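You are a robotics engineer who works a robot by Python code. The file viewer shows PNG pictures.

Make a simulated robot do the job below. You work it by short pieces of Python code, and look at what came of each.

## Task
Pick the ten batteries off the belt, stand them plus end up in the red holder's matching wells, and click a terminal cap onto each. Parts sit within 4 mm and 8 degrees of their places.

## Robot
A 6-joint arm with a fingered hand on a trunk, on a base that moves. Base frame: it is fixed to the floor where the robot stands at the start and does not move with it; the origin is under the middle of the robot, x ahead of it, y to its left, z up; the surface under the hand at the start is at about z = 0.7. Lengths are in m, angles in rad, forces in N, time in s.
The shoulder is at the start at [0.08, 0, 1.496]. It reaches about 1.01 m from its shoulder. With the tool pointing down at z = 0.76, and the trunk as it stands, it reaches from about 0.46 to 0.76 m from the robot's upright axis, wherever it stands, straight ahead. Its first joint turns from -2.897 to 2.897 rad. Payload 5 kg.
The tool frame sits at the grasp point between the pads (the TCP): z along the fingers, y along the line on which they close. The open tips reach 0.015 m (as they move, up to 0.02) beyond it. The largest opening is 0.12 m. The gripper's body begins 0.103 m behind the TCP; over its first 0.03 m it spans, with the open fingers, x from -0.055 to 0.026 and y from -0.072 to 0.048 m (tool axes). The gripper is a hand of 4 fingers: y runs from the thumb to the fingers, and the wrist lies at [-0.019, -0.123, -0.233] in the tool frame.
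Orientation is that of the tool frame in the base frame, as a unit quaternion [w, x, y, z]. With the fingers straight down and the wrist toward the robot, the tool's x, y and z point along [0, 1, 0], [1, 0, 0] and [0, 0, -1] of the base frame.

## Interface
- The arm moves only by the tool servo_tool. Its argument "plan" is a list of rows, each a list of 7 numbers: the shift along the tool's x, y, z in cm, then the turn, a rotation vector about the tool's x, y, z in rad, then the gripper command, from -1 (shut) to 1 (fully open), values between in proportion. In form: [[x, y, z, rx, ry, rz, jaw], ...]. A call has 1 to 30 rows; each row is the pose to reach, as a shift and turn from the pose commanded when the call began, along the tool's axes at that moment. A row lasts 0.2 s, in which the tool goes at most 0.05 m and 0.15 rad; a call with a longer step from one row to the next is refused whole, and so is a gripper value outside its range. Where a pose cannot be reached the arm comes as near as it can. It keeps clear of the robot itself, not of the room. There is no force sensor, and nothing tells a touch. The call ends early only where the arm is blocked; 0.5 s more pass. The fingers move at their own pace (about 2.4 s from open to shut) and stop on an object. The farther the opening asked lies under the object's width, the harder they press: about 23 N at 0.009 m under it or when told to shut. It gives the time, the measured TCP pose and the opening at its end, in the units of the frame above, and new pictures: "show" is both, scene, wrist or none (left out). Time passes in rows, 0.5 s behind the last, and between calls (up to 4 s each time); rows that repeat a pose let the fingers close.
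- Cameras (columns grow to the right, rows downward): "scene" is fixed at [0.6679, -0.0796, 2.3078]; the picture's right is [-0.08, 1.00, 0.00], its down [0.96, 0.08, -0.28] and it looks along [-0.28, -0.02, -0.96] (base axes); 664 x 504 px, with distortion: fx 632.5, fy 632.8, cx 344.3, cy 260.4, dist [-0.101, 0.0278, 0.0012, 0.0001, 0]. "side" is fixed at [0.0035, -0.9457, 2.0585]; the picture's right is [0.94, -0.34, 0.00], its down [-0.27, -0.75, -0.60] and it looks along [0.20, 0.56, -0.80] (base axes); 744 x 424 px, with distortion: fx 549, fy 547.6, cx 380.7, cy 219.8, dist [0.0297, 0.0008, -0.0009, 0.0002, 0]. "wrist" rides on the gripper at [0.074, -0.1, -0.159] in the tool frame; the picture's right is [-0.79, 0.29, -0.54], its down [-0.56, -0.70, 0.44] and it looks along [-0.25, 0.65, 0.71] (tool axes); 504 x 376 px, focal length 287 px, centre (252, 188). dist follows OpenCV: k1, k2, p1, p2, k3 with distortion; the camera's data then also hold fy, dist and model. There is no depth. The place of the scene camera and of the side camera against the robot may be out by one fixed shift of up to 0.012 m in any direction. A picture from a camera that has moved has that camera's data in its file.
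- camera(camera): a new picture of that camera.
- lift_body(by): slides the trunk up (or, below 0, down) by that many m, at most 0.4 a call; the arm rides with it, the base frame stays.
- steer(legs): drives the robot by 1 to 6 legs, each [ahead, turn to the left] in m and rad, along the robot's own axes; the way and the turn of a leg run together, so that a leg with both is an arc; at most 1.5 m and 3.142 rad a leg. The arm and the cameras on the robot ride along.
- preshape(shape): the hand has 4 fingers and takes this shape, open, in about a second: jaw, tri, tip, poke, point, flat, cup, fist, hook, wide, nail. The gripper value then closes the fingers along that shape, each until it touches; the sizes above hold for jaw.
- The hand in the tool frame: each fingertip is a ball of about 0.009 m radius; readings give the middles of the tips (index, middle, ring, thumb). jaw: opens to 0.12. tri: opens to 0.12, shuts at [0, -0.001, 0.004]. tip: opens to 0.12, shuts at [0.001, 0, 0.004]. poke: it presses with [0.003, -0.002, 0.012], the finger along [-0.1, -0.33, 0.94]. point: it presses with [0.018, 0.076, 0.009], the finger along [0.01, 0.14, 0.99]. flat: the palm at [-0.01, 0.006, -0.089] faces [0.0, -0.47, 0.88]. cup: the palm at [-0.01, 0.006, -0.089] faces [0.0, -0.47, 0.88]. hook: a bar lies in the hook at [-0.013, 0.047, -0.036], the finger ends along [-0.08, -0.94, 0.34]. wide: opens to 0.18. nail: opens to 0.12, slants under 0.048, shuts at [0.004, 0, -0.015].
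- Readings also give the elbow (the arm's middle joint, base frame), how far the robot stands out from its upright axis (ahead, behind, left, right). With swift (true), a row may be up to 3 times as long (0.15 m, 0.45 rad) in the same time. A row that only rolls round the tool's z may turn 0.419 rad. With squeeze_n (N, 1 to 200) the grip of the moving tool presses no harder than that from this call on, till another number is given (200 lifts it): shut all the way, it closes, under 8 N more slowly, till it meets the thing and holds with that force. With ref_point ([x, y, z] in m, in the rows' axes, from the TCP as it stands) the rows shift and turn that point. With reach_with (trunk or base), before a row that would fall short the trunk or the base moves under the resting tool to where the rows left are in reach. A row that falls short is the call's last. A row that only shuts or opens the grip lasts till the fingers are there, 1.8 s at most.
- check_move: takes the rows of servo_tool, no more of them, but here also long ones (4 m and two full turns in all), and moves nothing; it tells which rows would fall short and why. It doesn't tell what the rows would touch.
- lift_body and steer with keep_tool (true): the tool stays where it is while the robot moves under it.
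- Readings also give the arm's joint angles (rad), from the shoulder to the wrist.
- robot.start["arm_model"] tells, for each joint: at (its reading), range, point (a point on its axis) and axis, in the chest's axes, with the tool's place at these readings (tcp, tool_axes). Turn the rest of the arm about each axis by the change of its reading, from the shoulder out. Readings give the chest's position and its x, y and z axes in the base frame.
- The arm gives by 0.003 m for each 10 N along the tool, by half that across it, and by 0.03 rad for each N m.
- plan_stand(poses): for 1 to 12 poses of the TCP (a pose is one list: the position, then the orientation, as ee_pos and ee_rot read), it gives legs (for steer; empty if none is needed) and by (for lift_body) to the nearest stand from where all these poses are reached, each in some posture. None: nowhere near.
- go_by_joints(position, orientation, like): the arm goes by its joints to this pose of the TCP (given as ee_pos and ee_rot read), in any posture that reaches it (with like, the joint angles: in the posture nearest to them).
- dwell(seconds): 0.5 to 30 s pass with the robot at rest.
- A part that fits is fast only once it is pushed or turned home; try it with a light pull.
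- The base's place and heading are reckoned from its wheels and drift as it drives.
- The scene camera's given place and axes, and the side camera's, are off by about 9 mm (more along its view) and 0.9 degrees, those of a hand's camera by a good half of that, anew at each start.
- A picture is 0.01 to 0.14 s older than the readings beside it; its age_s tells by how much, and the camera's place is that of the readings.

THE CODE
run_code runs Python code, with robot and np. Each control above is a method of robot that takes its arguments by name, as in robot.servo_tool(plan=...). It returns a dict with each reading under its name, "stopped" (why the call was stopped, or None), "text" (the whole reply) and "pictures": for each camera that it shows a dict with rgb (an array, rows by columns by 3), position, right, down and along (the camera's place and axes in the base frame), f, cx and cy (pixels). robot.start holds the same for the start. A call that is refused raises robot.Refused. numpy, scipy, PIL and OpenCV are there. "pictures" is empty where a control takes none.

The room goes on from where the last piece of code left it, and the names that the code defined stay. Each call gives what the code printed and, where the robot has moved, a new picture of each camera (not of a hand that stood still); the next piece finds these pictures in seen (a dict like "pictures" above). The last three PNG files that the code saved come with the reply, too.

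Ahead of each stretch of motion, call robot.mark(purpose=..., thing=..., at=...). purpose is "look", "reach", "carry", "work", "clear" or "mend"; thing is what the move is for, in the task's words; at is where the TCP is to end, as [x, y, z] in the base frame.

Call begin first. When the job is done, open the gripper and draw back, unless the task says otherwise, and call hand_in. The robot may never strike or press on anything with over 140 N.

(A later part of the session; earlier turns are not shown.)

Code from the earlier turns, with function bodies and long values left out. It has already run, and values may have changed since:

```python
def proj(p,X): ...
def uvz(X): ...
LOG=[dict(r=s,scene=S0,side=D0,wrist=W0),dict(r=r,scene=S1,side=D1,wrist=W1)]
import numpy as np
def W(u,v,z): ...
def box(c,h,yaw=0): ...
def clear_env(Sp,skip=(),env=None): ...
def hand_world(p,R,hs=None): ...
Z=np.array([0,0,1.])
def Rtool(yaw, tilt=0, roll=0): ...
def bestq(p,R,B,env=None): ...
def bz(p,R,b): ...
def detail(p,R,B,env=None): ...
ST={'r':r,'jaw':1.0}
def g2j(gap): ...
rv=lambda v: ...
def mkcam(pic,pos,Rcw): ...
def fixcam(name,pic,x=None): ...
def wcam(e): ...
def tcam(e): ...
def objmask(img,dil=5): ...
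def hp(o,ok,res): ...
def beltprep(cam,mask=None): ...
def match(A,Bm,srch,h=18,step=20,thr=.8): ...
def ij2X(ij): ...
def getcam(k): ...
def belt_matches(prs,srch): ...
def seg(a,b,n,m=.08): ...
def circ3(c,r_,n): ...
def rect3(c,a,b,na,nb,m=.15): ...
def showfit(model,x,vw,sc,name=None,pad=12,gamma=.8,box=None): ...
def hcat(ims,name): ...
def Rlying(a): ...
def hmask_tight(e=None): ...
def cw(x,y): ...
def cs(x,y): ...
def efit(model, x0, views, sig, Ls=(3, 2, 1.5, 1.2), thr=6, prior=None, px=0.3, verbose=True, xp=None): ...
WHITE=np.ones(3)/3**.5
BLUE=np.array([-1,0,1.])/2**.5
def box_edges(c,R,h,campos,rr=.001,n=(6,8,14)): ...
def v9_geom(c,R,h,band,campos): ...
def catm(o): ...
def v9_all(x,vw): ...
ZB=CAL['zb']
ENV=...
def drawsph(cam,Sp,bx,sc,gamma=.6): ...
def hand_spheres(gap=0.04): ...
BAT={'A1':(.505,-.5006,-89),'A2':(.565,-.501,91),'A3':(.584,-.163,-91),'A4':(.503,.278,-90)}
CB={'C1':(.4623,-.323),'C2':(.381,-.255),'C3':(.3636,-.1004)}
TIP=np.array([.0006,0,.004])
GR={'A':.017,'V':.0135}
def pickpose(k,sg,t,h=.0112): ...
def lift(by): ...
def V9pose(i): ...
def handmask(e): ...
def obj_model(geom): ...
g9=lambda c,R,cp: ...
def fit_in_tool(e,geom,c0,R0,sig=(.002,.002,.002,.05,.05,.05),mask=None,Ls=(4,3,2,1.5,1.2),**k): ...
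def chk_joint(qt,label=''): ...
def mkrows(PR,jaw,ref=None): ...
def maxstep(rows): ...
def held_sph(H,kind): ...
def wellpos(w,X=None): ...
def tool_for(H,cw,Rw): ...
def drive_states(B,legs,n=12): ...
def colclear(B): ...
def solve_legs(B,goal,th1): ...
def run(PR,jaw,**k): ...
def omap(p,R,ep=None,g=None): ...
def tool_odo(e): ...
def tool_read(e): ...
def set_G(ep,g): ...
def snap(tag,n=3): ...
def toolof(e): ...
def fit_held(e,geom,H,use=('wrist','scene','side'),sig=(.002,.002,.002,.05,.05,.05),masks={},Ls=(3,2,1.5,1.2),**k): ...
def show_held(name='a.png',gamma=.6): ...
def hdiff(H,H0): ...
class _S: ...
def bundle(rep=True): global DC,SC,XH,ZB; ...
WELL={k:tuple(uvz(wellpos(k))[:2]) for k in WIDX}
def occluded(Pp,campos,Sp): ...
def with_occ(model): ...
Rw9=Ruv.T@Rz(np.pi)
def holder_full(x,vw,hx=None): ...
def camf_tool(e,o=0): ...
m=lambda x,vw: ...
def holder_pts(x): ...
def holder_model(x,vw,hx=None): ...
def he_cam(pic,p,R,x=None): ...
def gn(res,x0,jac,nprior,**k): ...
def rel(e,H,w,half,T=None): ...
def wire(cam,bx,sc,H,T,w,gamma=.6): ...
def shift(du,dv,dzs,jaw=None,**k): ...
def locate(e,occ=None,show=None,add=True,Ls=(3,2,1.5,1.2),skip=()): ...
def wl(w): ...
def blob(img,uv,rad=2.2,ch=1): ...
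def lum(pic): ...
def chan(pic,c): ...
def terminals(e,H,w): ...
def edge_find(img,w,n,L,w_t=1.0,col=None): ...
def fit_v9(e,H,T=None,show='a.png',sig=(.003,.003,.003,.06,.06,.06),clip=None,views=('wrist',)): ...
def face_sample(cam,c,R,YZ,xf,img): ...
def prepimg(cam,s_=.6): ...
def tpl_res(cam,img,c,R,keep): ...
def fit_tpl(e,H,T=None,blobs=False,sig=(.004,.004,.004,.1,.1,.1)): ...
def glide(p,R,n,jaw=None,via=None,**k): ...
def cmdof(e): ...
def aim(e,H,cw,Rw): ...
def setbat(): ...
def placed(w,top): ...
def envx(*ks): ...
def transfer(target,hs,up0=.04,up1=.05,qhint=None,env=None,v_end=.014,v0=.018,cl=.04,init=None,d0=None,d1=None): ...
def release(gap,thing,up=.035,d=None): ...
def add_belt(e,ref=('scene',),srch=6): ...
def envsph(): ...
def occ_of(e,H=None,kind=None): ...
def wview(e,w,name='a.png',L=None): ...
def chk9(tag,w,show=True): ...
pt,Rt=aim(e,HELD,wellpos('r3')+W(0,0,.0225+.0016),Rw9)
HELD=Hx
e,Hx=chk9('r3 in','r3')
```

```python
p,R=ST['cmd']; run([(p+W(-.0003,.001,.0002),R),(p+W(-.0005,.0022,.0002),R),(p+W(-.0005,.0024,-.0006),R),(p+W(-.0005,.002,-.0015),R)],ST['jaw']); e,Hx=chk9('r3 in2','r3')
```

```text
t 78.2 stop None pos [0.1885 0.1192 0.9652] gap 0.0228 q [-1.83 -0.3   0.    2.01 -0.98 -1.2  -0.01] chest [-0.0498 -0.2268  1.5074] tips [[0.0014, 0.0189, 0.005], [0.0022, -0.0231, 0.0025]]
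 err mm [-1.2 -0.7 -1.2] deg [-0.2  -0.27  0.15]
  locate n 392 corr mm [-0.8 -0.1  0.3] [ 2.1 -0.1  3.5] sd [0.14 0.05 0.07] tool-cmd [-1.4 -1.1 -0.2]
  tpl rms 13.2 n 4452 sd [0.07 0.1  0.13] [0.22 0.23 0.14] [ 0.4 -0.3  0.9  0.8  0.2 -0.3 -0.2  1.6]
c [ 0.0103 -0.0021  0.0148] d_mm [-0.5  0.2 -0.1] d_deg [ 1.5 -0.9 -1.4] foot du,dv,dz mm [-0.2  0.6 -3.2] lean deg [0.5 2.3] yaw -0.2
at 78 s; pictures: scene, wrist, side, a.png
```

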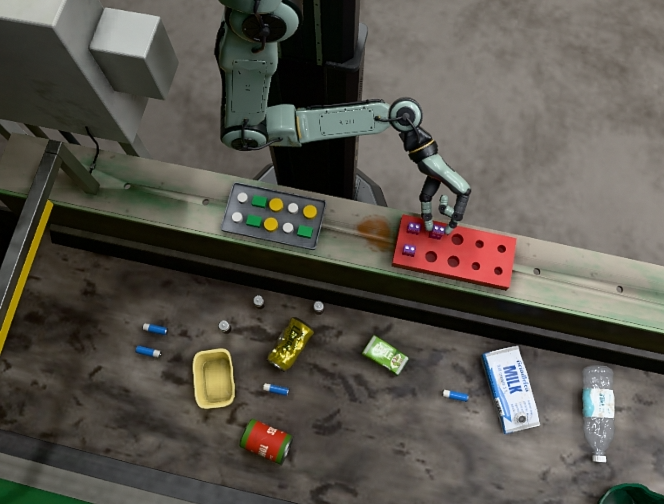

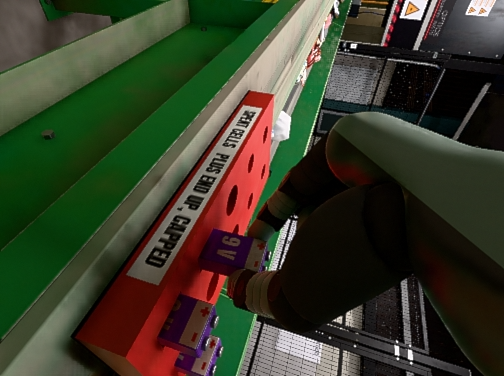

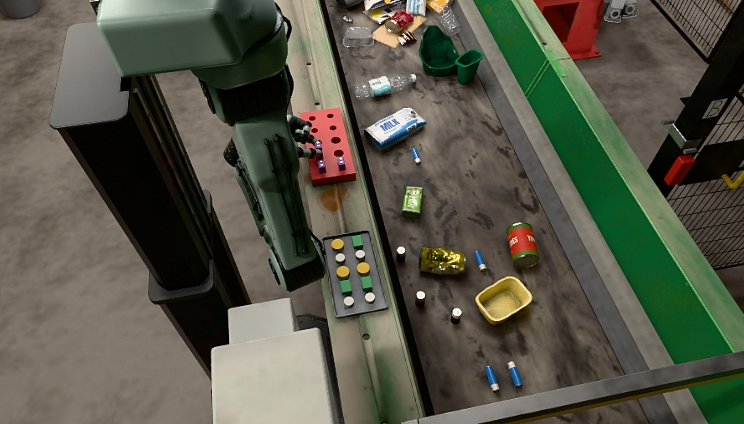

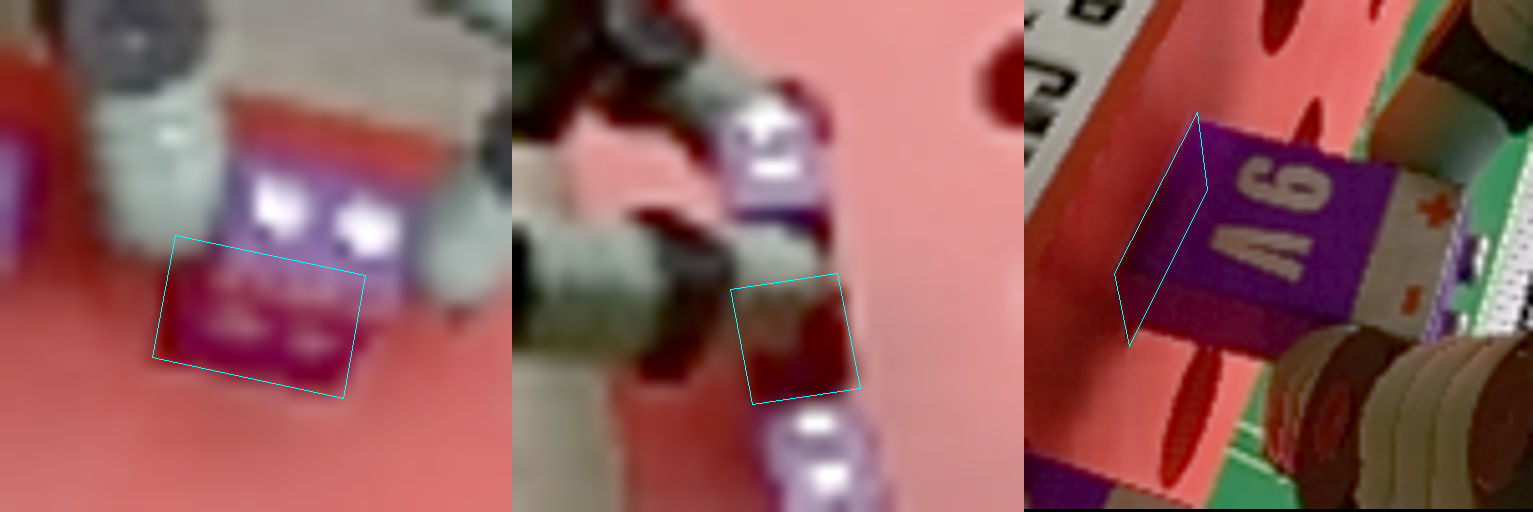

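```python
p,R=ST['cmd']; run([(p+W(0,dv,dz),R) for dv,dz in ((-.0005,-.003),(-.0009,-.007),(-.0011,-.011),(-.0011,-.0145))],ST['jaw']); e=snap('r3 down'); locate(e,occ_of(e,HELD,'V'),add=False); print(rel(e,Hx,'r3',.0225))
placed('r3',.958)
release(.033,'9 V battery',d=W(-.004,0,.036)); e=snap('r3 done',5); locate(e,occ_of(e)); wview(e,'r3','b.png')
for k in ('V1','V2','V3'): BAT.pop(k,None)
# cylinders
def cyl_geom(c,R,r_,h,band,campos,body,n=14,ends=True):
    cl=R.T@(campos-c); d=np.hypot(cl[0],cl[1]); a0=np.arctan2(cl[1],cl[0]); da=np.arccos(min(.999,r_/max(d,1e-6))); L=[]
    for s_ in (-1,1):
        a=a0+s_*da; o=np.array([np.cos(a),np.sin(a),0])
        for z0,z1,nn,col in ((-h,h-band,n,body),(h-band,h,4,WHITE)):
            Pp,T=seg(o*r_+[0,0,z0],o*r_+[0,0,z1],nn,.08 if nn>4 else .2); L.append((Pp,T,np.full(nn,d>r_*1.5),np.tile(o,(nn,1)),np.tile(col,(nn,1))))
    def arc(z,mid,half,nn,O,col,vis=True,rr=r_):
        a=mid+np.linspace(-half,half,nn); o=np.c_[np.cos(a),np.sin(a),0*a]
        L.append((o*rr+[0,0,z],np.c_[-np.sin(a),np.cos(a),0*a],np.full(nn,vis),o if O is None else np.tile(O,(nn,1)),np.tile(col,(nn,1))))
    arc(h-band,a0,da*.8,10,-Z,np.array([.7,.7,.1]),d>abs(cl[2])*.25)
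    arc(-h,a0,da*.8,10,-Z,body,ends)
    Pp,T,V,O,C=catm(L); return Pp@R.T+c,T@R.T,V,O@R.T,C
def a_all(x,vw):
    return catm([cyl_geom(np.r_[x[3*i:3*i+2],ZB+x[12]],Rlying(x[3*i+2]),x[12],x[13],x[14],vw['cam']['position'],BLUE) for i in range(4)])
x0=np.r_[np.ravel([np.r_[W(*BAT[k][:2],0)[:2],np.radians(BAT[k][2])] for k in ('A1','A2','A3','A4')]),.0087,.031,.014]
VA=[dict(cam=fixcam('scene',LOG[3]['scene']),Lk=.6),dict(cam=fixcam('side',LOG[0]['side']),Lk=.6),dict(cam=wcam(LOG[4]),mask=hmask_tight()),dict(cam=wcam(LOG[5]),mask=hmask_tight()),dict(cam=fixcam('scene',e['scene']),Lk=.6),dict(cam=fixcam('side',e['side']),Lk=.6)]
XA=efit(a_all,x0,VA,[.004,.004,.05]*4+[.001,.003,.003],Ls=(4,3,2,1.5,1.2)); print(XA,efit.sd)
hcat([showfit(a_all,XA,VA[3],7,box=(160,305,240,376)),showfit(a_all,XA,VA[3],9,box=(240,10,285,55)),showfit(a_all,XA,VA[4],10,box=(128,315,175,365))],'a.png')
```

```text
t 79.5 stop None pos [0.1878 0.1194 0.9526] gap 0.0227 q [-1.83 -0.3   0.    1.97 -1.   -1.18  0.03] chest [-0.0498 -0.2268  1.5074] tips [[0.0012, 0.0184, 0.0042], [0.0013, -0.0237, 0.0035]]
 err mm [-1.7  0.6  0.7] deg [-0.2  -0.27  0.15]
  locate n 320 corr mm [-0.6 -0.2 -0.7] [ 2.2 -0.3  2.6] sd [0.16 0.06 0.06] tool-cmd [-1.3 -0.5 -0. ]
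foot du,dv,dz mm [ -0.1   0.1 -17.5] lean deg [0.5 2.2] yaw -0.2
t 81.7 stop None pos [0.1836 0.1194 0.9873] gap 0.0323 q [-1.85 -0.3   0.    2.07 -0.97 -1.26 -0.05] chest [-0.0498 -0.2269  1.5074] tips [[0.0006, 0.0255, 0.0048], [-0.0002, -0.0269, 0.0024]]
 err mm [-2.   0.1 -0.6] deg [-0.08 -0.13 -0.31]
  locate n 396 corr mm [-0.9  0.6 -0.2] [ 1.2 -1.   5.2] sd [0.15 0.06 0.09] tool-cmd [-2.2  0.1 -0.4]
  fit [(222, 0.3), (210, 0.28), (145, 0.32), (76, 0.44), (222, 0.24), (218, 0.27)]
[ 0.4318 -0.5669 -1.5703  0.4911 -0.5754  1.5764  0.5572 -0.2411 -1.5639  0.5371  0.2055 -1.58    0.0087  0.0296  0.014 ] [0.0002 0.0011 0.0044 0.0002 0.0011 0.0041 0.0002 0.0011 0.0035 0.0002 0.0011 0.0031 0.     0.0011 0.0022]
at 82 s; pictures: scene, wrist, side, b.png, a.png
```

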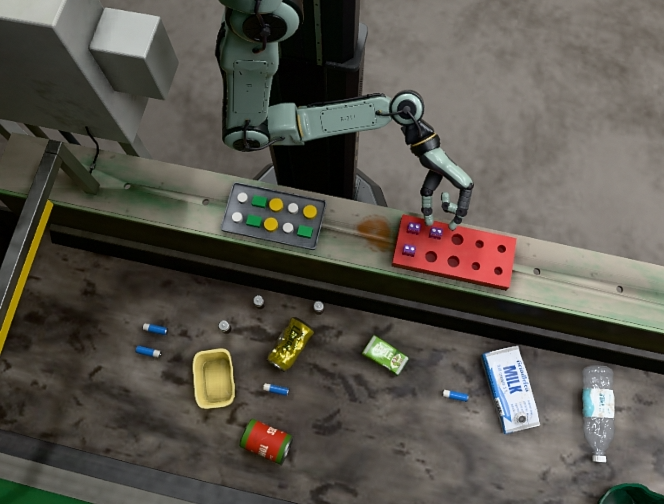

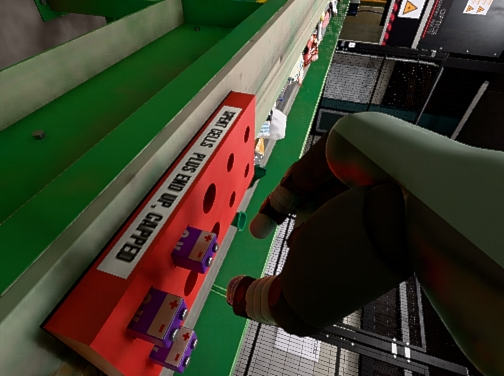

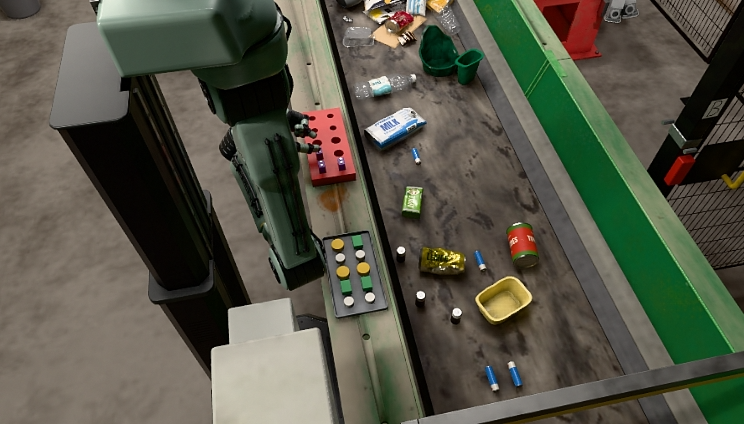

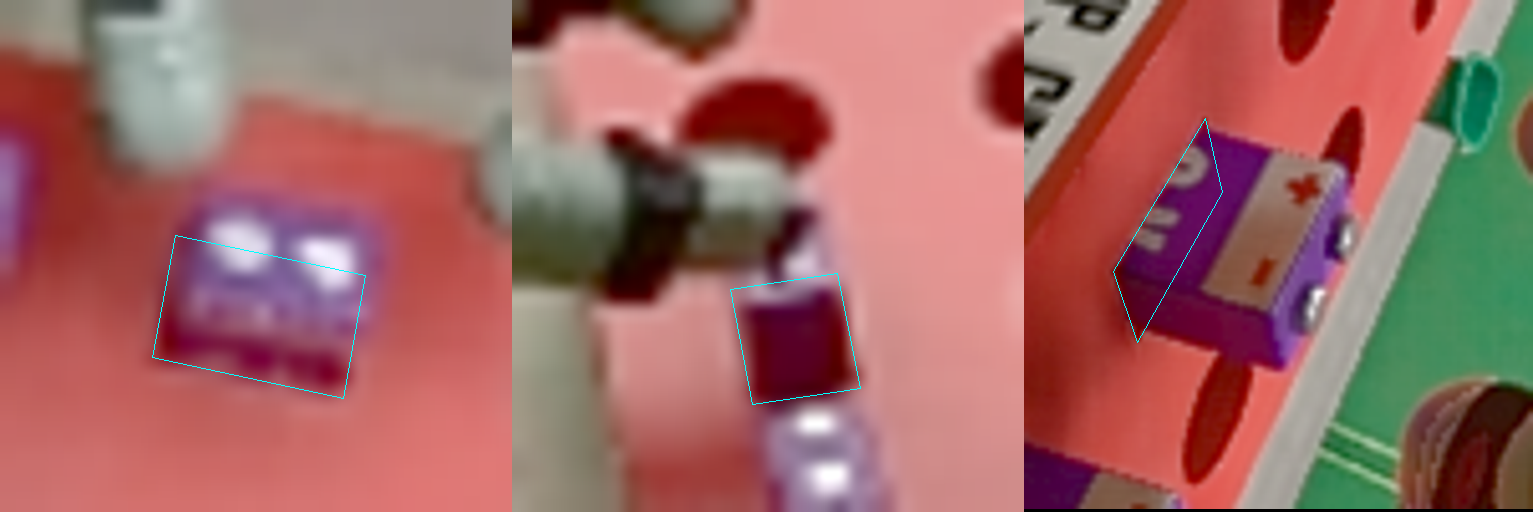

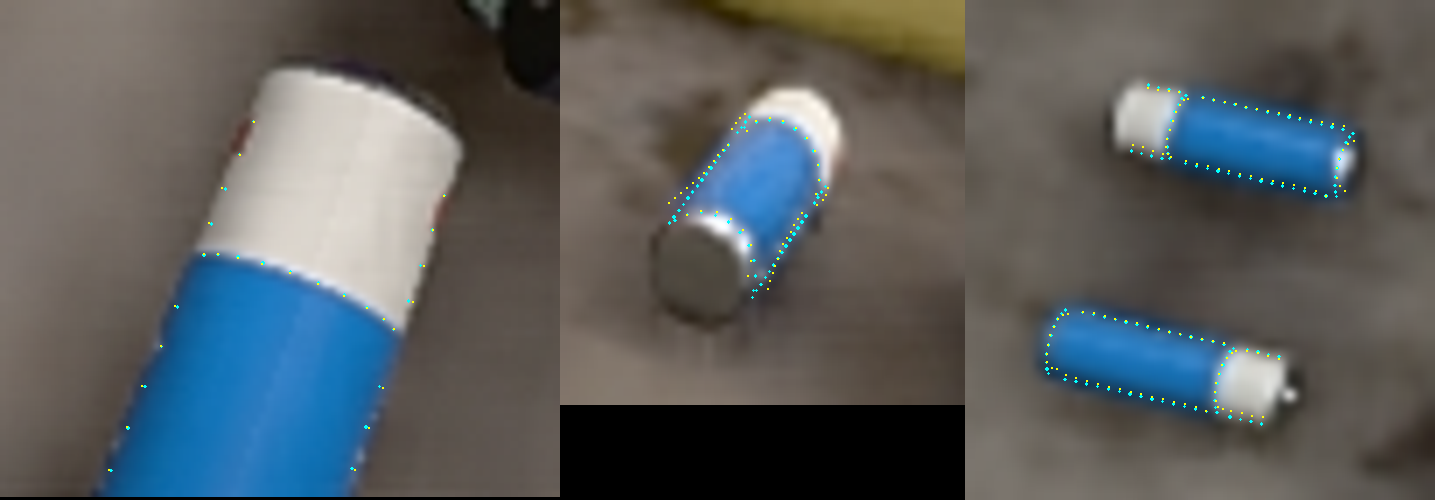

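```python
RA,HA,BA=.0087,.031,.0168
for i,k in enumerate(('A1','A2','A3','A4')):
    a=XA[3*i+2]; u,v,_=uvz(np.r_[XA[3*i:3*i+2],0]); d=HA-XA[13]
    BAT[k]=(u+d*np.cos(a),v+d*np.sin(a),np.degrees(a)); ENV[k]=box([BAT[k][0],BAT[k][1],.709],[.033,.009,.009],a)
print(BAT)
def top_geom(c,R,r_,h,campos,n=24):
    cl=R.T@(campos-c); a0=np.arctan2(cl[1],cl[0]); a=a0+np.pi+np.linspace(-1.5,1.5,n); o=np.c_[np.cos(a),np.sin(a),0*a]
    return (o*r_+[0,0,h])@R.T+c,np.c_[-np.sin(a),np.cos(a),0*a]@R.T,np.full(n,cl[2]>h),o@R.T,np.tile(WHITE,(n,1))
def c_all(x,vw):
    L=[]
    for i in range(3):
        c=np.r_[x[2*i:2*i+2],ZB+x[7]]
        L+=[cyl_geom(c,np.eye(3),x[6],x[7],x[8],vw['cam']['position'],-WHITE),top_geom(c,np.eye(3),x[6],x[7],vw['cam']['position'])]
    return catm(L)
x0=np.r_[np.ravel([W(*CB[k],0)[:2] for k in ('C1','C2','C3')]),.0126,.024,.012]
occ=np.array([np.r_[W(.473+t*np.cos(-.28),-.153+t*np.sin(-.28),.728),.036] for t in (-.04,-.015,.01,.04)])
VC=[dict(cam=fixcam('scene',e['scene']),Lk=.6),dict(cam=fixcam('side',e['side']),Lk=.6)]+[dict(cam=wcam(LOG[i]),mask=hmask_tight(),occ=occ) for i in (4,5,7)]
m=with_occ(c_all); XC=efit(m,x0,VC,[.004]*6+[.001,.002,.003],Ls=(4,3,2,1.5,1.2)); print(XC,efit.sd)
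hcat([showfit(m,XC,VC[3],7,box=(325,0,435,125)),showfit(m,XC,VC[1],8,box=(390,240,470,330))],'a.png')
for i,k in enumerate(('C1','C2','C3')): CB[k]=tuple(uvz(np.r_[XC[2*i:2*i+2],0])[:2]); ENV[k]=box([*CB[k],.725],[.0115,.0115,.026])
b=ST['base'][:3]; ZR=np.arange(1.55,1.22,-.02)
for k,opts in {'A1':[(1,15),(1,25),(1,32)],'A2':[(-1,45),(-1,50),(1,15),(1,25)],'A3':[(1,15),(1,25)],'A4':[(1,10),(1,15),(1,22),(-1,45)]}.items():
    for sg,t in opts:
        p,R=pickpose(k,sg,t,.0125); sc,z=bz(p,R,b); ev=envx(k)
        print(k,sg,t,'hand',clear_env(hand_world(p,R,hand_spheres(.03)),skip=('belt',),env=ev),detail(p,R,np.r_[b,z],ev),'| now %.2f'%bestq(p,R,ST['base'],ev)[0])
```

```text
{'A1': (0.5044356651247683, -0.5047871984205583, -89.96917055008655), 'A2': (0.5643350724420495, -0.5023490884794602, 90.32181023801176), 'A3': (0.5846785996177819, -0.16509142522903242, -89.60280745927894), 'A4': (0.5043877478456242, 0.27468470265673983, -90.52776191013471)}
  fit [(147, 0.43), (216, 0.31), (67, 0.42), (166, 0.42), (130, 0.57)]
[ 0.415  -0.3849  0.3437 -0.3057  0.3455 -0.1523  0.0126  0.0214  0.0072] [0.0001 0.0001 0.0001 0.0001 0.0001 0.0001 0.     0.     0.0001]
A1 1 15 hand (0.007481870611182785, 'A2', 12) sc 0.72 z 1.45 q [ 0.86  0.34  0.    0.91  0.73 -1.08 -1.07] env 0.029 ledge/13 col 0.091 | now 0.52
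A1 1 25 hand (0.007225408023005727, 'A2', 12) sc 0.64 z 1.45 q [ 0.91  0.51  0.    0.57  0.86 -1.12 -1.17] env 0.025 ledge/6 col 0.100 | now -9.00
A1 1 32 hand (0.006958578816525068, 'A2', 12) sc 0.30 z 1.41 q [ 0.94  0.53  0.    0.62  0.88 -1.27 -1.07] env 0.012 ledge/13 col 0.100 | now -9.00
A2 -1 45 hand (0.006936112574784027, 'A1', 3) sc 1.00 z 1.51 q [ 0.25  0.24  0.    0.71 -1.48 -0.41  0.74] env 0.040 tray/12 col 0.094 | now 0.90
A2 -1 50 hand (-0.005002283317243015, 'C1', 53) sc 0.98 z 1.51 q [ 0.22  0.28  0.    0.58 -1.73 -0.49  0.97] env 0.039 ledge/12 col 0.099 | now 0.86
A2 1 15 hand (0.007297649566073922, 'A1', 12) sc 0.53 z 1.31 q [ 0.27  0.83  0.    0.46  2.76  1.87 -0.19] env 0.124 tray/5 col 0.151 | now -9.00
A2 1 25 hand (0.007016585487146945, 'A1', 12) sc 0.61 z 1.31 q [ 0.21  0.82  0.    0.43  2.65  1.84 -0.05] env 0.105 tub/6 col 0.151 | now -9.00
A3 1 15 hand (0.0009751314321556522, 'lemon', 6) sc 1.55 z 1.53 q [ 0.07  0.22  0.    0.83  0.59 -0.47 -0.44] env 0.070 tray/12 col 0.092 | now 1.29
A3 1 25 hand (-0.00591245769777737, 'tub', 32) sc 1.36 z 1.51 q [ 0.17  0.22  0.    0.82  0.88 -0.6  -0.65] env 0.055 tray/11 col 0.093 | now 1.26
A4 1 10 hand (0.07322103684018497, 'ledge', 48) sc 0.71 z 1.45 q [-0.94  0.56  0.    0.56 -0.68 -0.71  1.44] env 0.028 ledge/8 col 0.102 | now -9.00
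A4 1 15 hand (0.07267509531803867, 'ledge', 48) sc 0.61 z 1.47 q [-0.91  0.58  0.    0.43 -0.77 -0.54  1.59] env 0.026 ledge/8 col 0.104 | now -9.00
A4 1 22 hand (0.07033371302010813, 'juice', 35) sc 0.59 z 1.47 q [-0.88  0.49  0.    0.55 -0.71 -0.45  1.58] env 0.024 ledge/8 col 0.101 | now -9.00
A4 -1 45 hand (0.04898734396322401, 'juice', 42) sc 0.77 z 1.23 q [-0.54  0.83  0.    0.6  -2.21  1.7   0.27] env 0.031 ledge/7 col 0.141 | now -9.00
at 82 s; pictures: a.png
```

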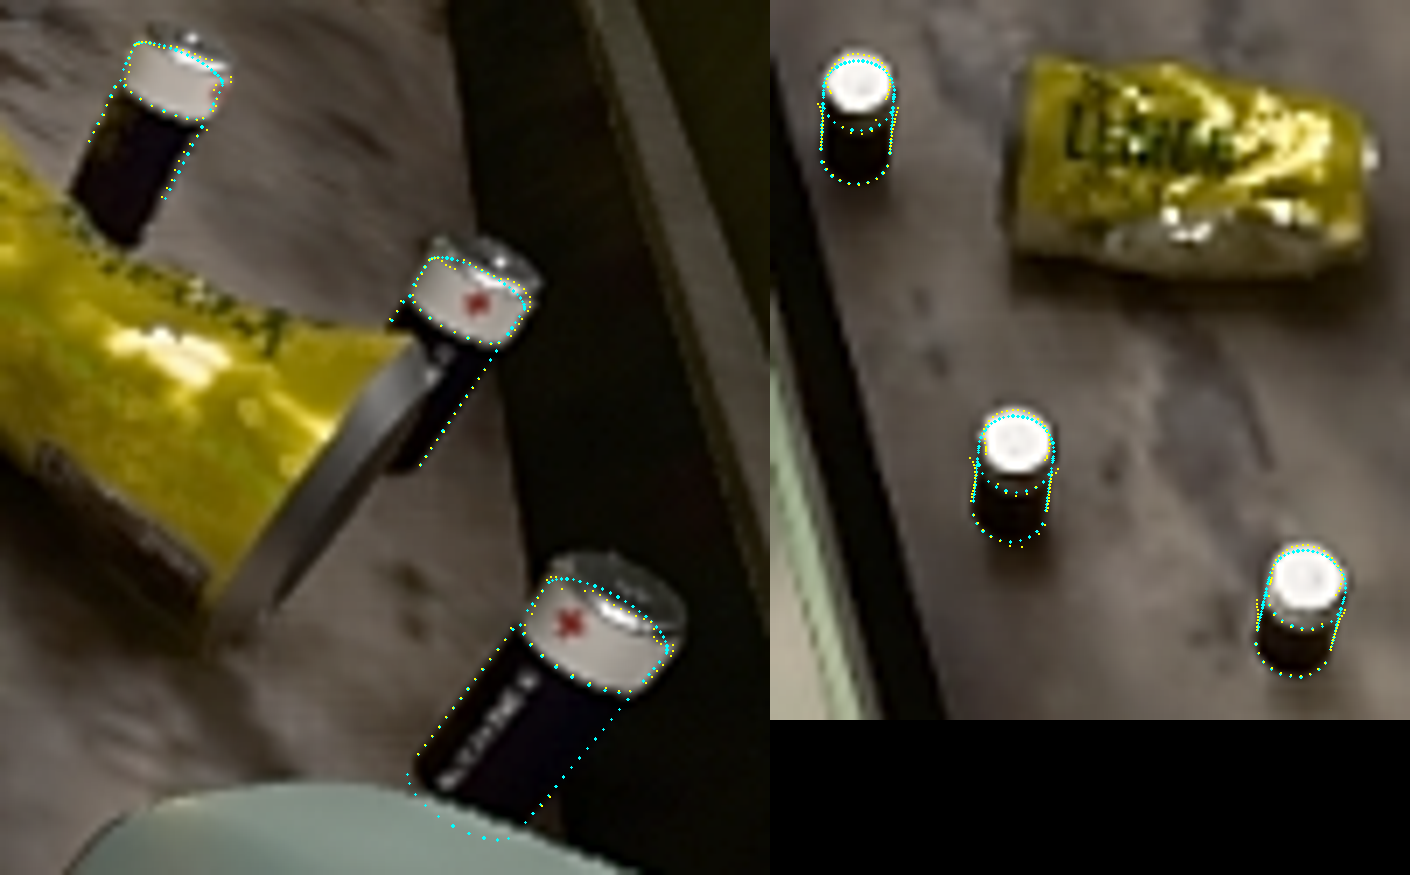

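```python
def c_all(x,vw):
    L=[]
    for i in range(3):
        c=np.r_[x[2*i:2*i+2],ZB+x[7]]; tg=list(top_geom(c,np.eye(3),x[6],x[7],vw['cam']['position'])); tg[2]=tg[2]&('dist' in vw['cam'])
        L+=[cyl_geom(c,np.eye(3),x[6],x[7],x[8],vw['cam']['position'],-WHITE),tuple(tg)]
    return catm(L)
x0=XC.copy(); x0[7:]=[.024,.012]; m=with_occ(c_all)
XC=efit(m,x0,VC,[.004]*6+[.001,.002,.003],Ls=(2,1.5,1.2)); print(XC)
for i,k in enumerate(('C1','C2','C3')): CB[k]=tuple(uvz(np.r_[XC[2*i:2*i+2],0])[:2]); ENV[k]=box([*CB[k],.725],[.0115,.0115,.026])
def envwith(ws):
    ev=dict(ENV)
    for w in ws:
        u,v=WELL[w]; top=.975 if w[0]=='a' else .96; h={'c':.0115,'a':.008}[w[0]]; ev['in_'+w]=box([u,v,(top+.91)/2],[h,h,(top-.91)/2])
    return ev
def scan_place(w,tilt,ztip,ws,gap,z=None,yaws=range(-60,181,15),roll=0):
    ev=envwith(ws); o=[]
    for y in yaws:
        R=Rtool(np.radians(y),np.radians(tilt),np.radians(roll)); p=W(*WELL[w],ztip)-R@TIP
        sc=bestq(p,R,np.r_[ST['base'][:3],z or ST['base'][3]],ev)[0]; h=clear_env(hand_world(p,R,hand_spheres(gap)),env=ev)[0]
        if sc>.4: o.append('%d:%.1f/%.0f'%(y,sc,h*1000))
    print(w,tilt,ws,' '.join(o))
for z in (1.505,1.465):
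    print('trunk',z)
    scan_place('a4',72,.959,[],.026,z); scan_place('a2',72,.959,['a4'],.026,z); scan_place('a3',72,.959,['a4','a2'],.026,z); scan_place('a1',72,.959,['a4','a2','a3'],.026,z); scan_place('a1',-45,.959,['a4','a2','a3'],.026,z)
    scan_place('a2',-45,.959,['a4','a3'],.026,z)
A_=['a1','a2','a3','a4']
for tl in (0,20,35):
    scan_place('c3',tl,.951,A_,.033); scan_place('c1',tl,.951,A_+['c3'],.033); scan_place('c2',tl,.951,A_+['c3','c1'],.033)
for k,(u,v) in CB.items():
    for tl in (0,20,35):
        o=[]; ev=envx(k)
        for y in range(-180,180,15):
            R=Rtool(np.radians(y),np.radians(tl)); p=W(u,v,.740)-R@TIP; sc=bestq(p,R,ST['base'],ev)[0]; h=clear_env(hand_world(p,R,hand_spheres(.038)),env=ev)[0]
            if sc>.4 and h>.002: o.append('%d:%.1f/%.0f'%(y,sc,h*1000))
        print(k,tl,' '.join(o))
```

```text
fit [(149, 0.33), (217, 0.27), (55, 0.35), (101, 0.32), (94, 0.59)]
[ 0.415  -0.385   0.3437 -0.3058  0.3456 -0.1525  0.0124  0.0232  0.0109]
trunk 1.505
a4 72 [] 60:1.3/19 75:0.9/19 90:1.2/19 105:1.4/19 120:1.1/3 135:0.8/-27 150:0.8/-27 165:1.1/4 180:2.1/19
a2 72 ['a4'] 45:1.3/-13 60:0.8/-13 75:1.1/-2 90:1.4/2 105:1.5/10 120:1.0/3 135:0.6/2 150:0.6/8 165:1.4/4 180:1.9/11
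a3 72 ['a4', 'a2'] 60:1.1/19 75:0.5/19 90:1.0/19 105:1.4/19 120:1.5/19 135:0.8/5 150:0.8/-27 165:0.7/-28 180:1.2/-14
a1 72 ['a4', 'a2', 'a3'] 45:0.9/-13 60:0.4/-13 75:0.8/-2 90:1.2/2 105:1.5/10 120:1.5/15 135:0.7/10 150:0.5/9 165:0.8/3 180:1.5/2
a1 -45 ['a4', 'a2', 'a3'] -45:0.8/10 -30:1.2/10 -15:1.5/8 0:1.5/2 15:1.2/-4 30:0.9/-10 45:1.0/-14 60:1.7/-14 75:2.0/-12 90:2.3/-12 105:1.6/-10 120:0.9/-10 135:0.6/-14
a2 -45 ['a4', 'a3'] -45:1.2/19 -30:1.4/19 -15:1.4/19 0:1.3/19 15:1.0/19 30:0.9/19 45:1.4/19 60:1.9/15 75:2.2/7 90:2.1/1 105:1.4/-5 120:0.9/-10
trunk 1.465
a4 72 [] 45:1.3/19 60:1.2/19 75:1.0/19 90:1.3/19 105:1.4/19 120:1.4/3 135:0.9/-27 150:0.8/-27 165:1.2/4 180:1.6/19
a2 72 ['a4'] 45:1.1/-13 60:0.9/-13 75:1.1/-2 90:1.4/2 105:1.5/10 120:1.1/3 135:0.6/2 150:0.6/8 165:1.3/4 180:1.5/11
a3 72 ['a4', 'a2'] 45:1.0/19 60:0.9/19 75:0.5/19 90:1.0/19 105:1.4/19 120:1.5/19 135:1.1/5 150:0.8/-27 165:0.7/-28 180:1.2/-14
a1 72 ['a4', 'a2', 'a3'] 45:0.6/-13 60:0.4/-13 75:0.8/-2 90:1.2/2 105:1.5/10 120:1.6/15 135:0.9/10 150:0.5/9 165:0.8/3 180:1.5/2
a1 -45 ['a4', 'a2', 'a3'] -45:0.4/10 -30:1.2/10 -15:1.5/8 0:1.5/2 15:1.2/-4 30:0.9/-10 45:1.1/-14 60:1.7/-14 75:2.0/-12 90:2.0/-12 105:1.2/-10 120:0.6/-10
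a2 -45 ['a4', 'a3'] -45:0.9/19 -30:1.4/19 -15:1.4/19 0:1.3/19 15:1.0/19 30:1.0/19 45:1.5/19 60:1.9/15 75:2.1/7 90:1.8/1 105:1.1/-5 120:0.5/-10
c3 0 ['a1', 'a2', 'a3', 'a4'] 0:1.1/11 15:1.6/11 30:1.6/11 45:1.5/11 60:1.5/3 75:1.6/-5 90:1.8/-6 105:1.9/-3 120:1.9/-1 135:1.2/4 150:0.6/6
c1 0 ['a1', 'a2', 'a3', 'a4', 'c3'] 0:1.0/5 15:1.4/6 30:1.3/9 45:1.1/9 60:1.0/1 75:1.0/-4 90:1.3/-4 105:1.7/-3 120:1.6/3 135:0.9/11
c2 0 ['a1', 'a2', 'a3', 'a4', 'c3', 'c1'] 0:0.7/-3 15:1.4/-1 30:1.5/4 45:1.4/11 60:1.4/3 75:1.4/-5 90:1.5/-6 105:1.8/-3 120:1.9/-1 135:1.4/4 150:0.8/6
c3 20 ['a1', 'a2', 'a3', 'a4'] 15:0.7/11 30:1.5/11 45:1.6/4 60:1.5/-7 75:1.4/-9 90:1.4/-6 105:1.4/2 120:1.6/7 135:1.8/11 150:1.7/11 165:1.0/11
c1 20 ['a1', 'a2', 'a3', 'a4', 'c3'] 15:0.6/4 30:1.4/5 45:1.4/4 60:1.3/-3 75:1.1/-5 90:0.9/-5 105:0.8/-2 120:0.9/1 135:1.4/7 150:1.4/1 165:0.6/-1
c2 20 ['a1', 'a2', 'a3', 'a4', 'c3', 'c1'] 30:1.1/8 45:1.4/4 60:1.4/-7 75:1.4/-9 90:1.3/-6 105:1.2/-1 120:1.3/1 135:1.5/8 150:1.8/9 165:1.2/3 180:0.4/1
c3 35 ['a1', 'a2', 'a3', 'a4'] 30:1.0/8 45:1.4/-3 60:1.5/-11 75:1.4/-11 90:1.3/-3 105:1.1/1 120:0.9/7 135:1.1/11 150:1.6/11 165:1.8/11 180:0.9/11
c1 35 ['a1', 'a2', 'a3', 'a4', 'c3'] 30:0.8/1 45:1.4/1 60:1.4/-6 75:1.3/-7 90:1.0/-6 105:0.5/-2 150:0.9/-1 165:1.4/-2 180:0.5/-1
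c2 35 ['a1', 'a2', 'a3', 'a4', 'c3', 'c1'] 30:0.5/8 45:1.2/-3 60:1.3/-11 75:1.5/-11 90:1.5/-3 105:1.3/-2 120:1.0/-1 135:0.8/3 150:1.1/10 165:1.6/4 180:1.2/-1
C1 0 -165:0.8/9 -150:1.4/9 -135:1.5/13 -120:1.8/20 -105:1.7/30 -90:1.4/31 -75:1.3/31 -60:1.1/31 -45:0.9/31 -30:0.9/22 -15:0.8/16 0:0.7/11 15:0.8/9 30:1.0/10 45:1.3/13 60:1.5/13 75:1.8/13 90:2.2/19 105:1.7/23 120:1.2/25 135:0.7/29
C1 20 -120:0.9/14 -105:1.6/23 -90:2.1/31 -75:1.9/31 -60:1.5/29 -45:1.2/21 -30:1.0/15 -15:0.8/9 0:0.7/7 15:0.6/7 90:1.3/23 105:1.7/31 120:1.5/31 135:1.0/31
C1 35 -75:0.9/30 -60:1.9/19 -45:1.4/11 -30:0.9/7 -15:0.6/4 105:0.8/26 120:1.5/31 135:1.2/31
C2 0 -150:0.6/2 -135:0.8/7 -120:1.1/15 -105:1.2/23 -90:1.0/24 -75:0.5/14 105:1.5/21 120:1.2/13 135:0.9/6
C2 20 -135:0.5/10 -120:0.6/18 -105:0.9/25 -90:1.2/31 -75:1.2/24 -60:1.0/18 -45:0.4/11 120:1.1/8 135:1.1/2
C2 35 -150:0.8/3 -135:0.8/11 -120:0.8/18 -105:0.9/25 -90:1.0/30 -75:1.2/24 -60:1.1/18 -45:0.6/12
C3 0 -105:0.9/6 -90:0.6/12 105:1.3/4
C3 20 -105:0.6/6 -90:0.7/13 -75:1.0/5
C3 35 -105:0.4/6 -90:0.8/11 -75:1.0/5
at 82 s; pictures: none, as the robot has not moved
```

```python
gA=lambda c,R,cp:cyl_geom(c,R,RA,HA,BA,cp,BLUE)
def Apose(k):
    u,v,a=BAT[k]; return W(u,v,ZB+RA),Rlying(np.radians(a))
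GR['A']=.016
OFFB=W(-.001,-.0015,.0015)
pg,Rg=pickpose('A3',1,17,.0125); pg=pg-OFFB; ev=envx('A3'); print(detail(pg,Rg,ST['base'],ev))
PR=transfer((pg,Rg),hand_spheres(.030),up0=.008,up1=.06,env=ev,v0=.03)
robot.mark(purpose='reach',thing='blue battery',at=list(map(float,pg)))
run(PR,g2j(.030)); e=snap('A3 at'); e['contact']=True
def in_tool(e,c,Ro): p,R=toolof(e); return dict(c=R.T@(c-p),R=R.T@Ro)
def tipsb(e,H): return (np.array(e['r']['fingertips'])[[0,3]]-H['c'])@H['R']
def fit_cyl(e,geom,H,use=('wrist',),sig=(.002,.002,.002,.03,.03,.03),Ls=(4,3,2,1.5,1.2),prior=None,thr=3,occ=True,extra=None):
    T=toolof(e); gap=np.linalg.norm(np.diff(np.array(e['r']['fingertips'])[[0,3]],axis=0))-.018
    hs=hand_spheres(gap)[:-8].copy(); hs[:,3]+=.0008; Sp=np.r_[hand_world(*T,hs),envsph()]
    m0=obj_model(geom); m0.R0=H['R']; m=with_occ(m0)
    vs=[dict(cam=wcam(e) if c=='wrist' else fixcam(c,e[c]),T=T,Lk=1 if c=='wrist' else .6,occ=Sp if occ else None) for c in use]
    x=efit(m,np.r_[H['c'],0,0,0],vs,sig,Ls=Ls,prior=prior,thr=thr); fit_held.last=(m,x,vs)
    return dict(c=x[:3],R=rv(x[3:])@H['R'])
Hp=in_tool(e,*Apose('A3')); Hx=fit_cyl(e,gA,Hp,use=('wrist','scene','side')); print(hdiff(Hx,Hp),efit.sd); print('tips in battery frame',tipsb(e,Hx)); show_held()
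```

```text
sc 1.28 z 1.51 q [ 0.09  0.18  0.    0.96  0.57 -0.56 -0.39] env 0.051 tray/11 col 0.088
  q goal [ 0.09  0.18  0.    0.96  0.57 -0.56 -0.39] cost 0.35 rows 24 arm (0.051, 'tray', 11, 23) hand (0.001, 'lemon', 6, 23) col 0.029 jm 0.39 q4min 0.96 |q6|min 0.56
  mid-path rows 80 arm (0.07, 'tray', 11, 79) hand (0.023, 'lemon', 0, 78) col 0.029 jm 0.38 q4min 1.26 |q6|min 0.75
t 86.7 stop None pos [ 0.5541 -0.2518  0.7158] gap 0.0306 q [ 0.09  0.18  0.    0.96  0.57 -0.56 -0.4 ] chest [-0.0498 -0.227   1.5074] tips [[0.0006, 0.0255, 0.0048], [-0.0002, -0.0261, 0.0027]]
 err mm [-2.9 -1.6  1.1] deg [-0.06 -0.09 -0.07]
  fit [(47, 0.2), (56, 0.17), (0, 0)]
c [0.0157 0.0008 0.012 ] d_mm [-0.2 -0.7 -0.5] d_deg [-0.1 -0.4  0.3] [0.0001 0.0001 0.0002 0.0287 0.0104 0.0105]
tips in battery frame [[ 0.0025 -0.0247  0.0165]
 [ 0.0041  0.0269  0.018 ]]
Traceback (most recent call last):
  File "code76", line 20, in <module>
    Hp=in_tool(e,*Apose('A3')); Hx=fit_cyl(e,gA,Hp,use=('wrist','scene','side')); print(hdiff(Hx,Hp),efit.sd); print('tips in battery frame',tipsb(e,Hx)); show_held()
                                                                                                                                                           ~~~~~~~~~^^
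  File "code38", line 83, in show_held
    m,x,vs=fit_held.last; hcat([showfit(m,x,v,7 if 'dist' not in v['cam'] else 16,pad=14 if 'dist' not in v['cam'] else 9,gamma=gamma) for v in vs],name)
                                ~~~~~~~^^^^^^^^^^^^^^^^^^^^^^^^^^^^^^^^^^^^^^^^^^^^^^^^^^^^^^^^^^^^^^^^^^^^^^^^^^^^^^^^^^^^^^^^^^^^^^^
  File "code23", line 69, in showfit
    bx=box or (int(max(0,w[:,0].min()-pad)),int(max(0,w[:,1].min()-pad)),int(min(W_,w[:,0].max()+pad)),int(min(H_,w[:,1].max()+pad)))
                         ~~~~~~~~~~^^
ValueError: zero-size array to reduction operation minimum which has no identity
at 87 s; pictures: scene, wrist, side
```

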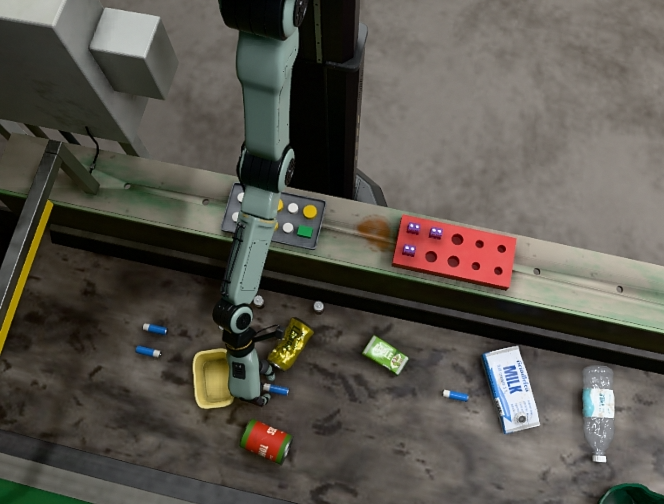

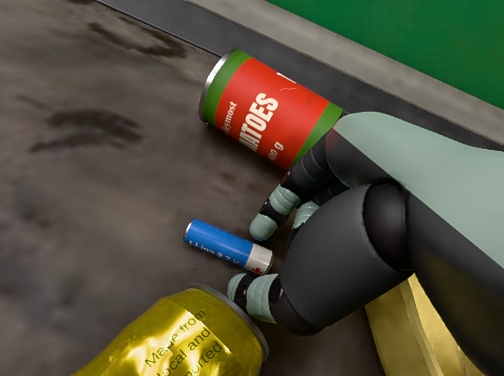

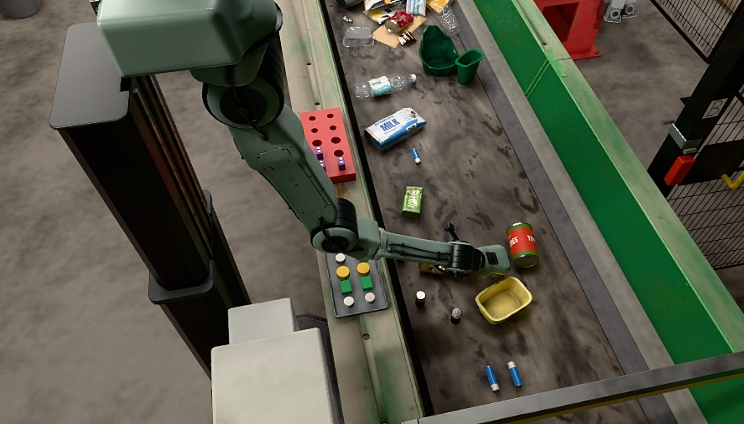

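```python
def show_held(name='a.png',gamma=.6):
    m,x,vs=fit_held.last; ims=[]
    for v in vs:
        w=proj(v['cam'],m(x,v)[0]); wr='dist' not in v['cam']; pad=10 if wr else 6
        bx=(int(w[:,0].min()-pad),int(w[:,1].min()-pad),int(w[:,0].max()+pad),int(w[:,1].max()+pad))
        ims.append(showfit(m,x,v,7 if wr else 13,gamma=gamma,box=bx))
    hcat(ims,name)
add_belt(e,('scene',3)); bundle(False)
def a_one(x,vw):
    c=np.r_[x[:2],ZB+x[3]]; R=Rlying(x[2]); o=cyl_geom(c,R,x[3],x[4],x[5],vw['cam']['position'],BLUE)
    cl=R.T@(vw['cam']['position']-c); a=np.arctan2(cl[1],cl[0])+np.linspace(-.9,.9,8); oo=np.c_[np.cos(a),np.sin(a),0*a]
    return catm([o,((oo*x[3]+[0,0,x[4]])@R.T+c,np.c_[-np.sin(a),np.cos(a),0*a]@R.T,np.full(8,cl[2]<x[4]),np.tile(R[:,2],(8,1)),np.tile(WHITE,(8,1)))])
c,_=Apose('A3'); vs=[dict(cam=wcam(e),occ=occ_of(e)),dict(cam=wcam(LOG[5])),dict(cam=wcam(LOG[4])),dict(cam=fixcam('scene',LOG[3]['scene']),Lk=.6,w=.5)]
m=with_occ(a_one); x=efit(m,np.r_[c[:2],np.radians(BAT['A3'][2]),RA,HA,BA],vs,[.002,.002,.03,.001,.002,.002],Ls=(3,2,1.5,1.2),thr=4); print(x,efit.sd)
im1=showfit(m,x,vs[0],8,box=(175,205,290,290),gamma=.7)
run([ST['cmd']]*2,g2j(.012),squeeze_n=200); e=snap('A3 shut'); e['contact']=True
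H=fit_cyl(e,gA,dict(c=Hx['c']+[0,-.002,0],R=Hx['R']),use=('wrist','scene')); print(hdiff(H,Hx)); print('tips in battery frame',tipsb(e,H))
hcat([im1,showfit(*fit_held.last[:2],fit_held.last[2][0],7,box=(175,205,290,290),gamma=.7)],'a.png')
```

```text
scene 40 28 shift mm [-1.6407 -1.267 ] sd [0.6377 1.1934]
3 40 25 shift mm [-2.0059 -1.3761] sd [0.6342 1.1748]
he [ 0.0039 -0.0004 -0.0018 -0.0084  0.0064  0.0051] sd [0.0004 0.0005 0.0008 0.0007 0.0005 0.0006] zb 0.7000
XH [ 0.2297  0.1561  0.9301 -0.1362  0.0539  0.0519  0.0134  0.0093  0.0094  0.014   0.0603  0.135 ] G {0: array([0., 0., 0., 0.]), 1: array([ 0.0006, -0.0053, -0.0057, -0.    ])}
  fit [(57, 0.13), (62, 0.39), (63, 0.36), (64, 0.35)]
[ 0.5573 -0.2418 -1.5688  0.0089  0.0302  0.0149] [0.     0.0001 0.0026 0.     0.0001 0.0001]
t 88.4 stop None pos [ 0.5542 -0.2518  0.7162] gap 0.0121 q [ 0.09  0.18  0.    0.96  0.57 -0.56 -0.39] chest [-0.0498 -0.227   1.5074] tips [[0.0015, 0.0132, 0.0059], [-0.0001, -0.0182, 0.0031]]
 err mm [-2.8 -1.6  1.5] deg [-0.08 -0.26 -0.01]
  fit [(46, 0.22), (52, 0.3)]
c [ 0.0158 -0.0035  0.0114] d_mm [ 0.1 -4.3 -0.6] d_deg [ 0.4 -0.3 -1.4]
tips in battery frame [[ 0.001  -0.0163  0.0157]
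 [ 0.0031  0.0151  0.0173]]
at 88 s; pictures: scene, wrist, side, a.png
```

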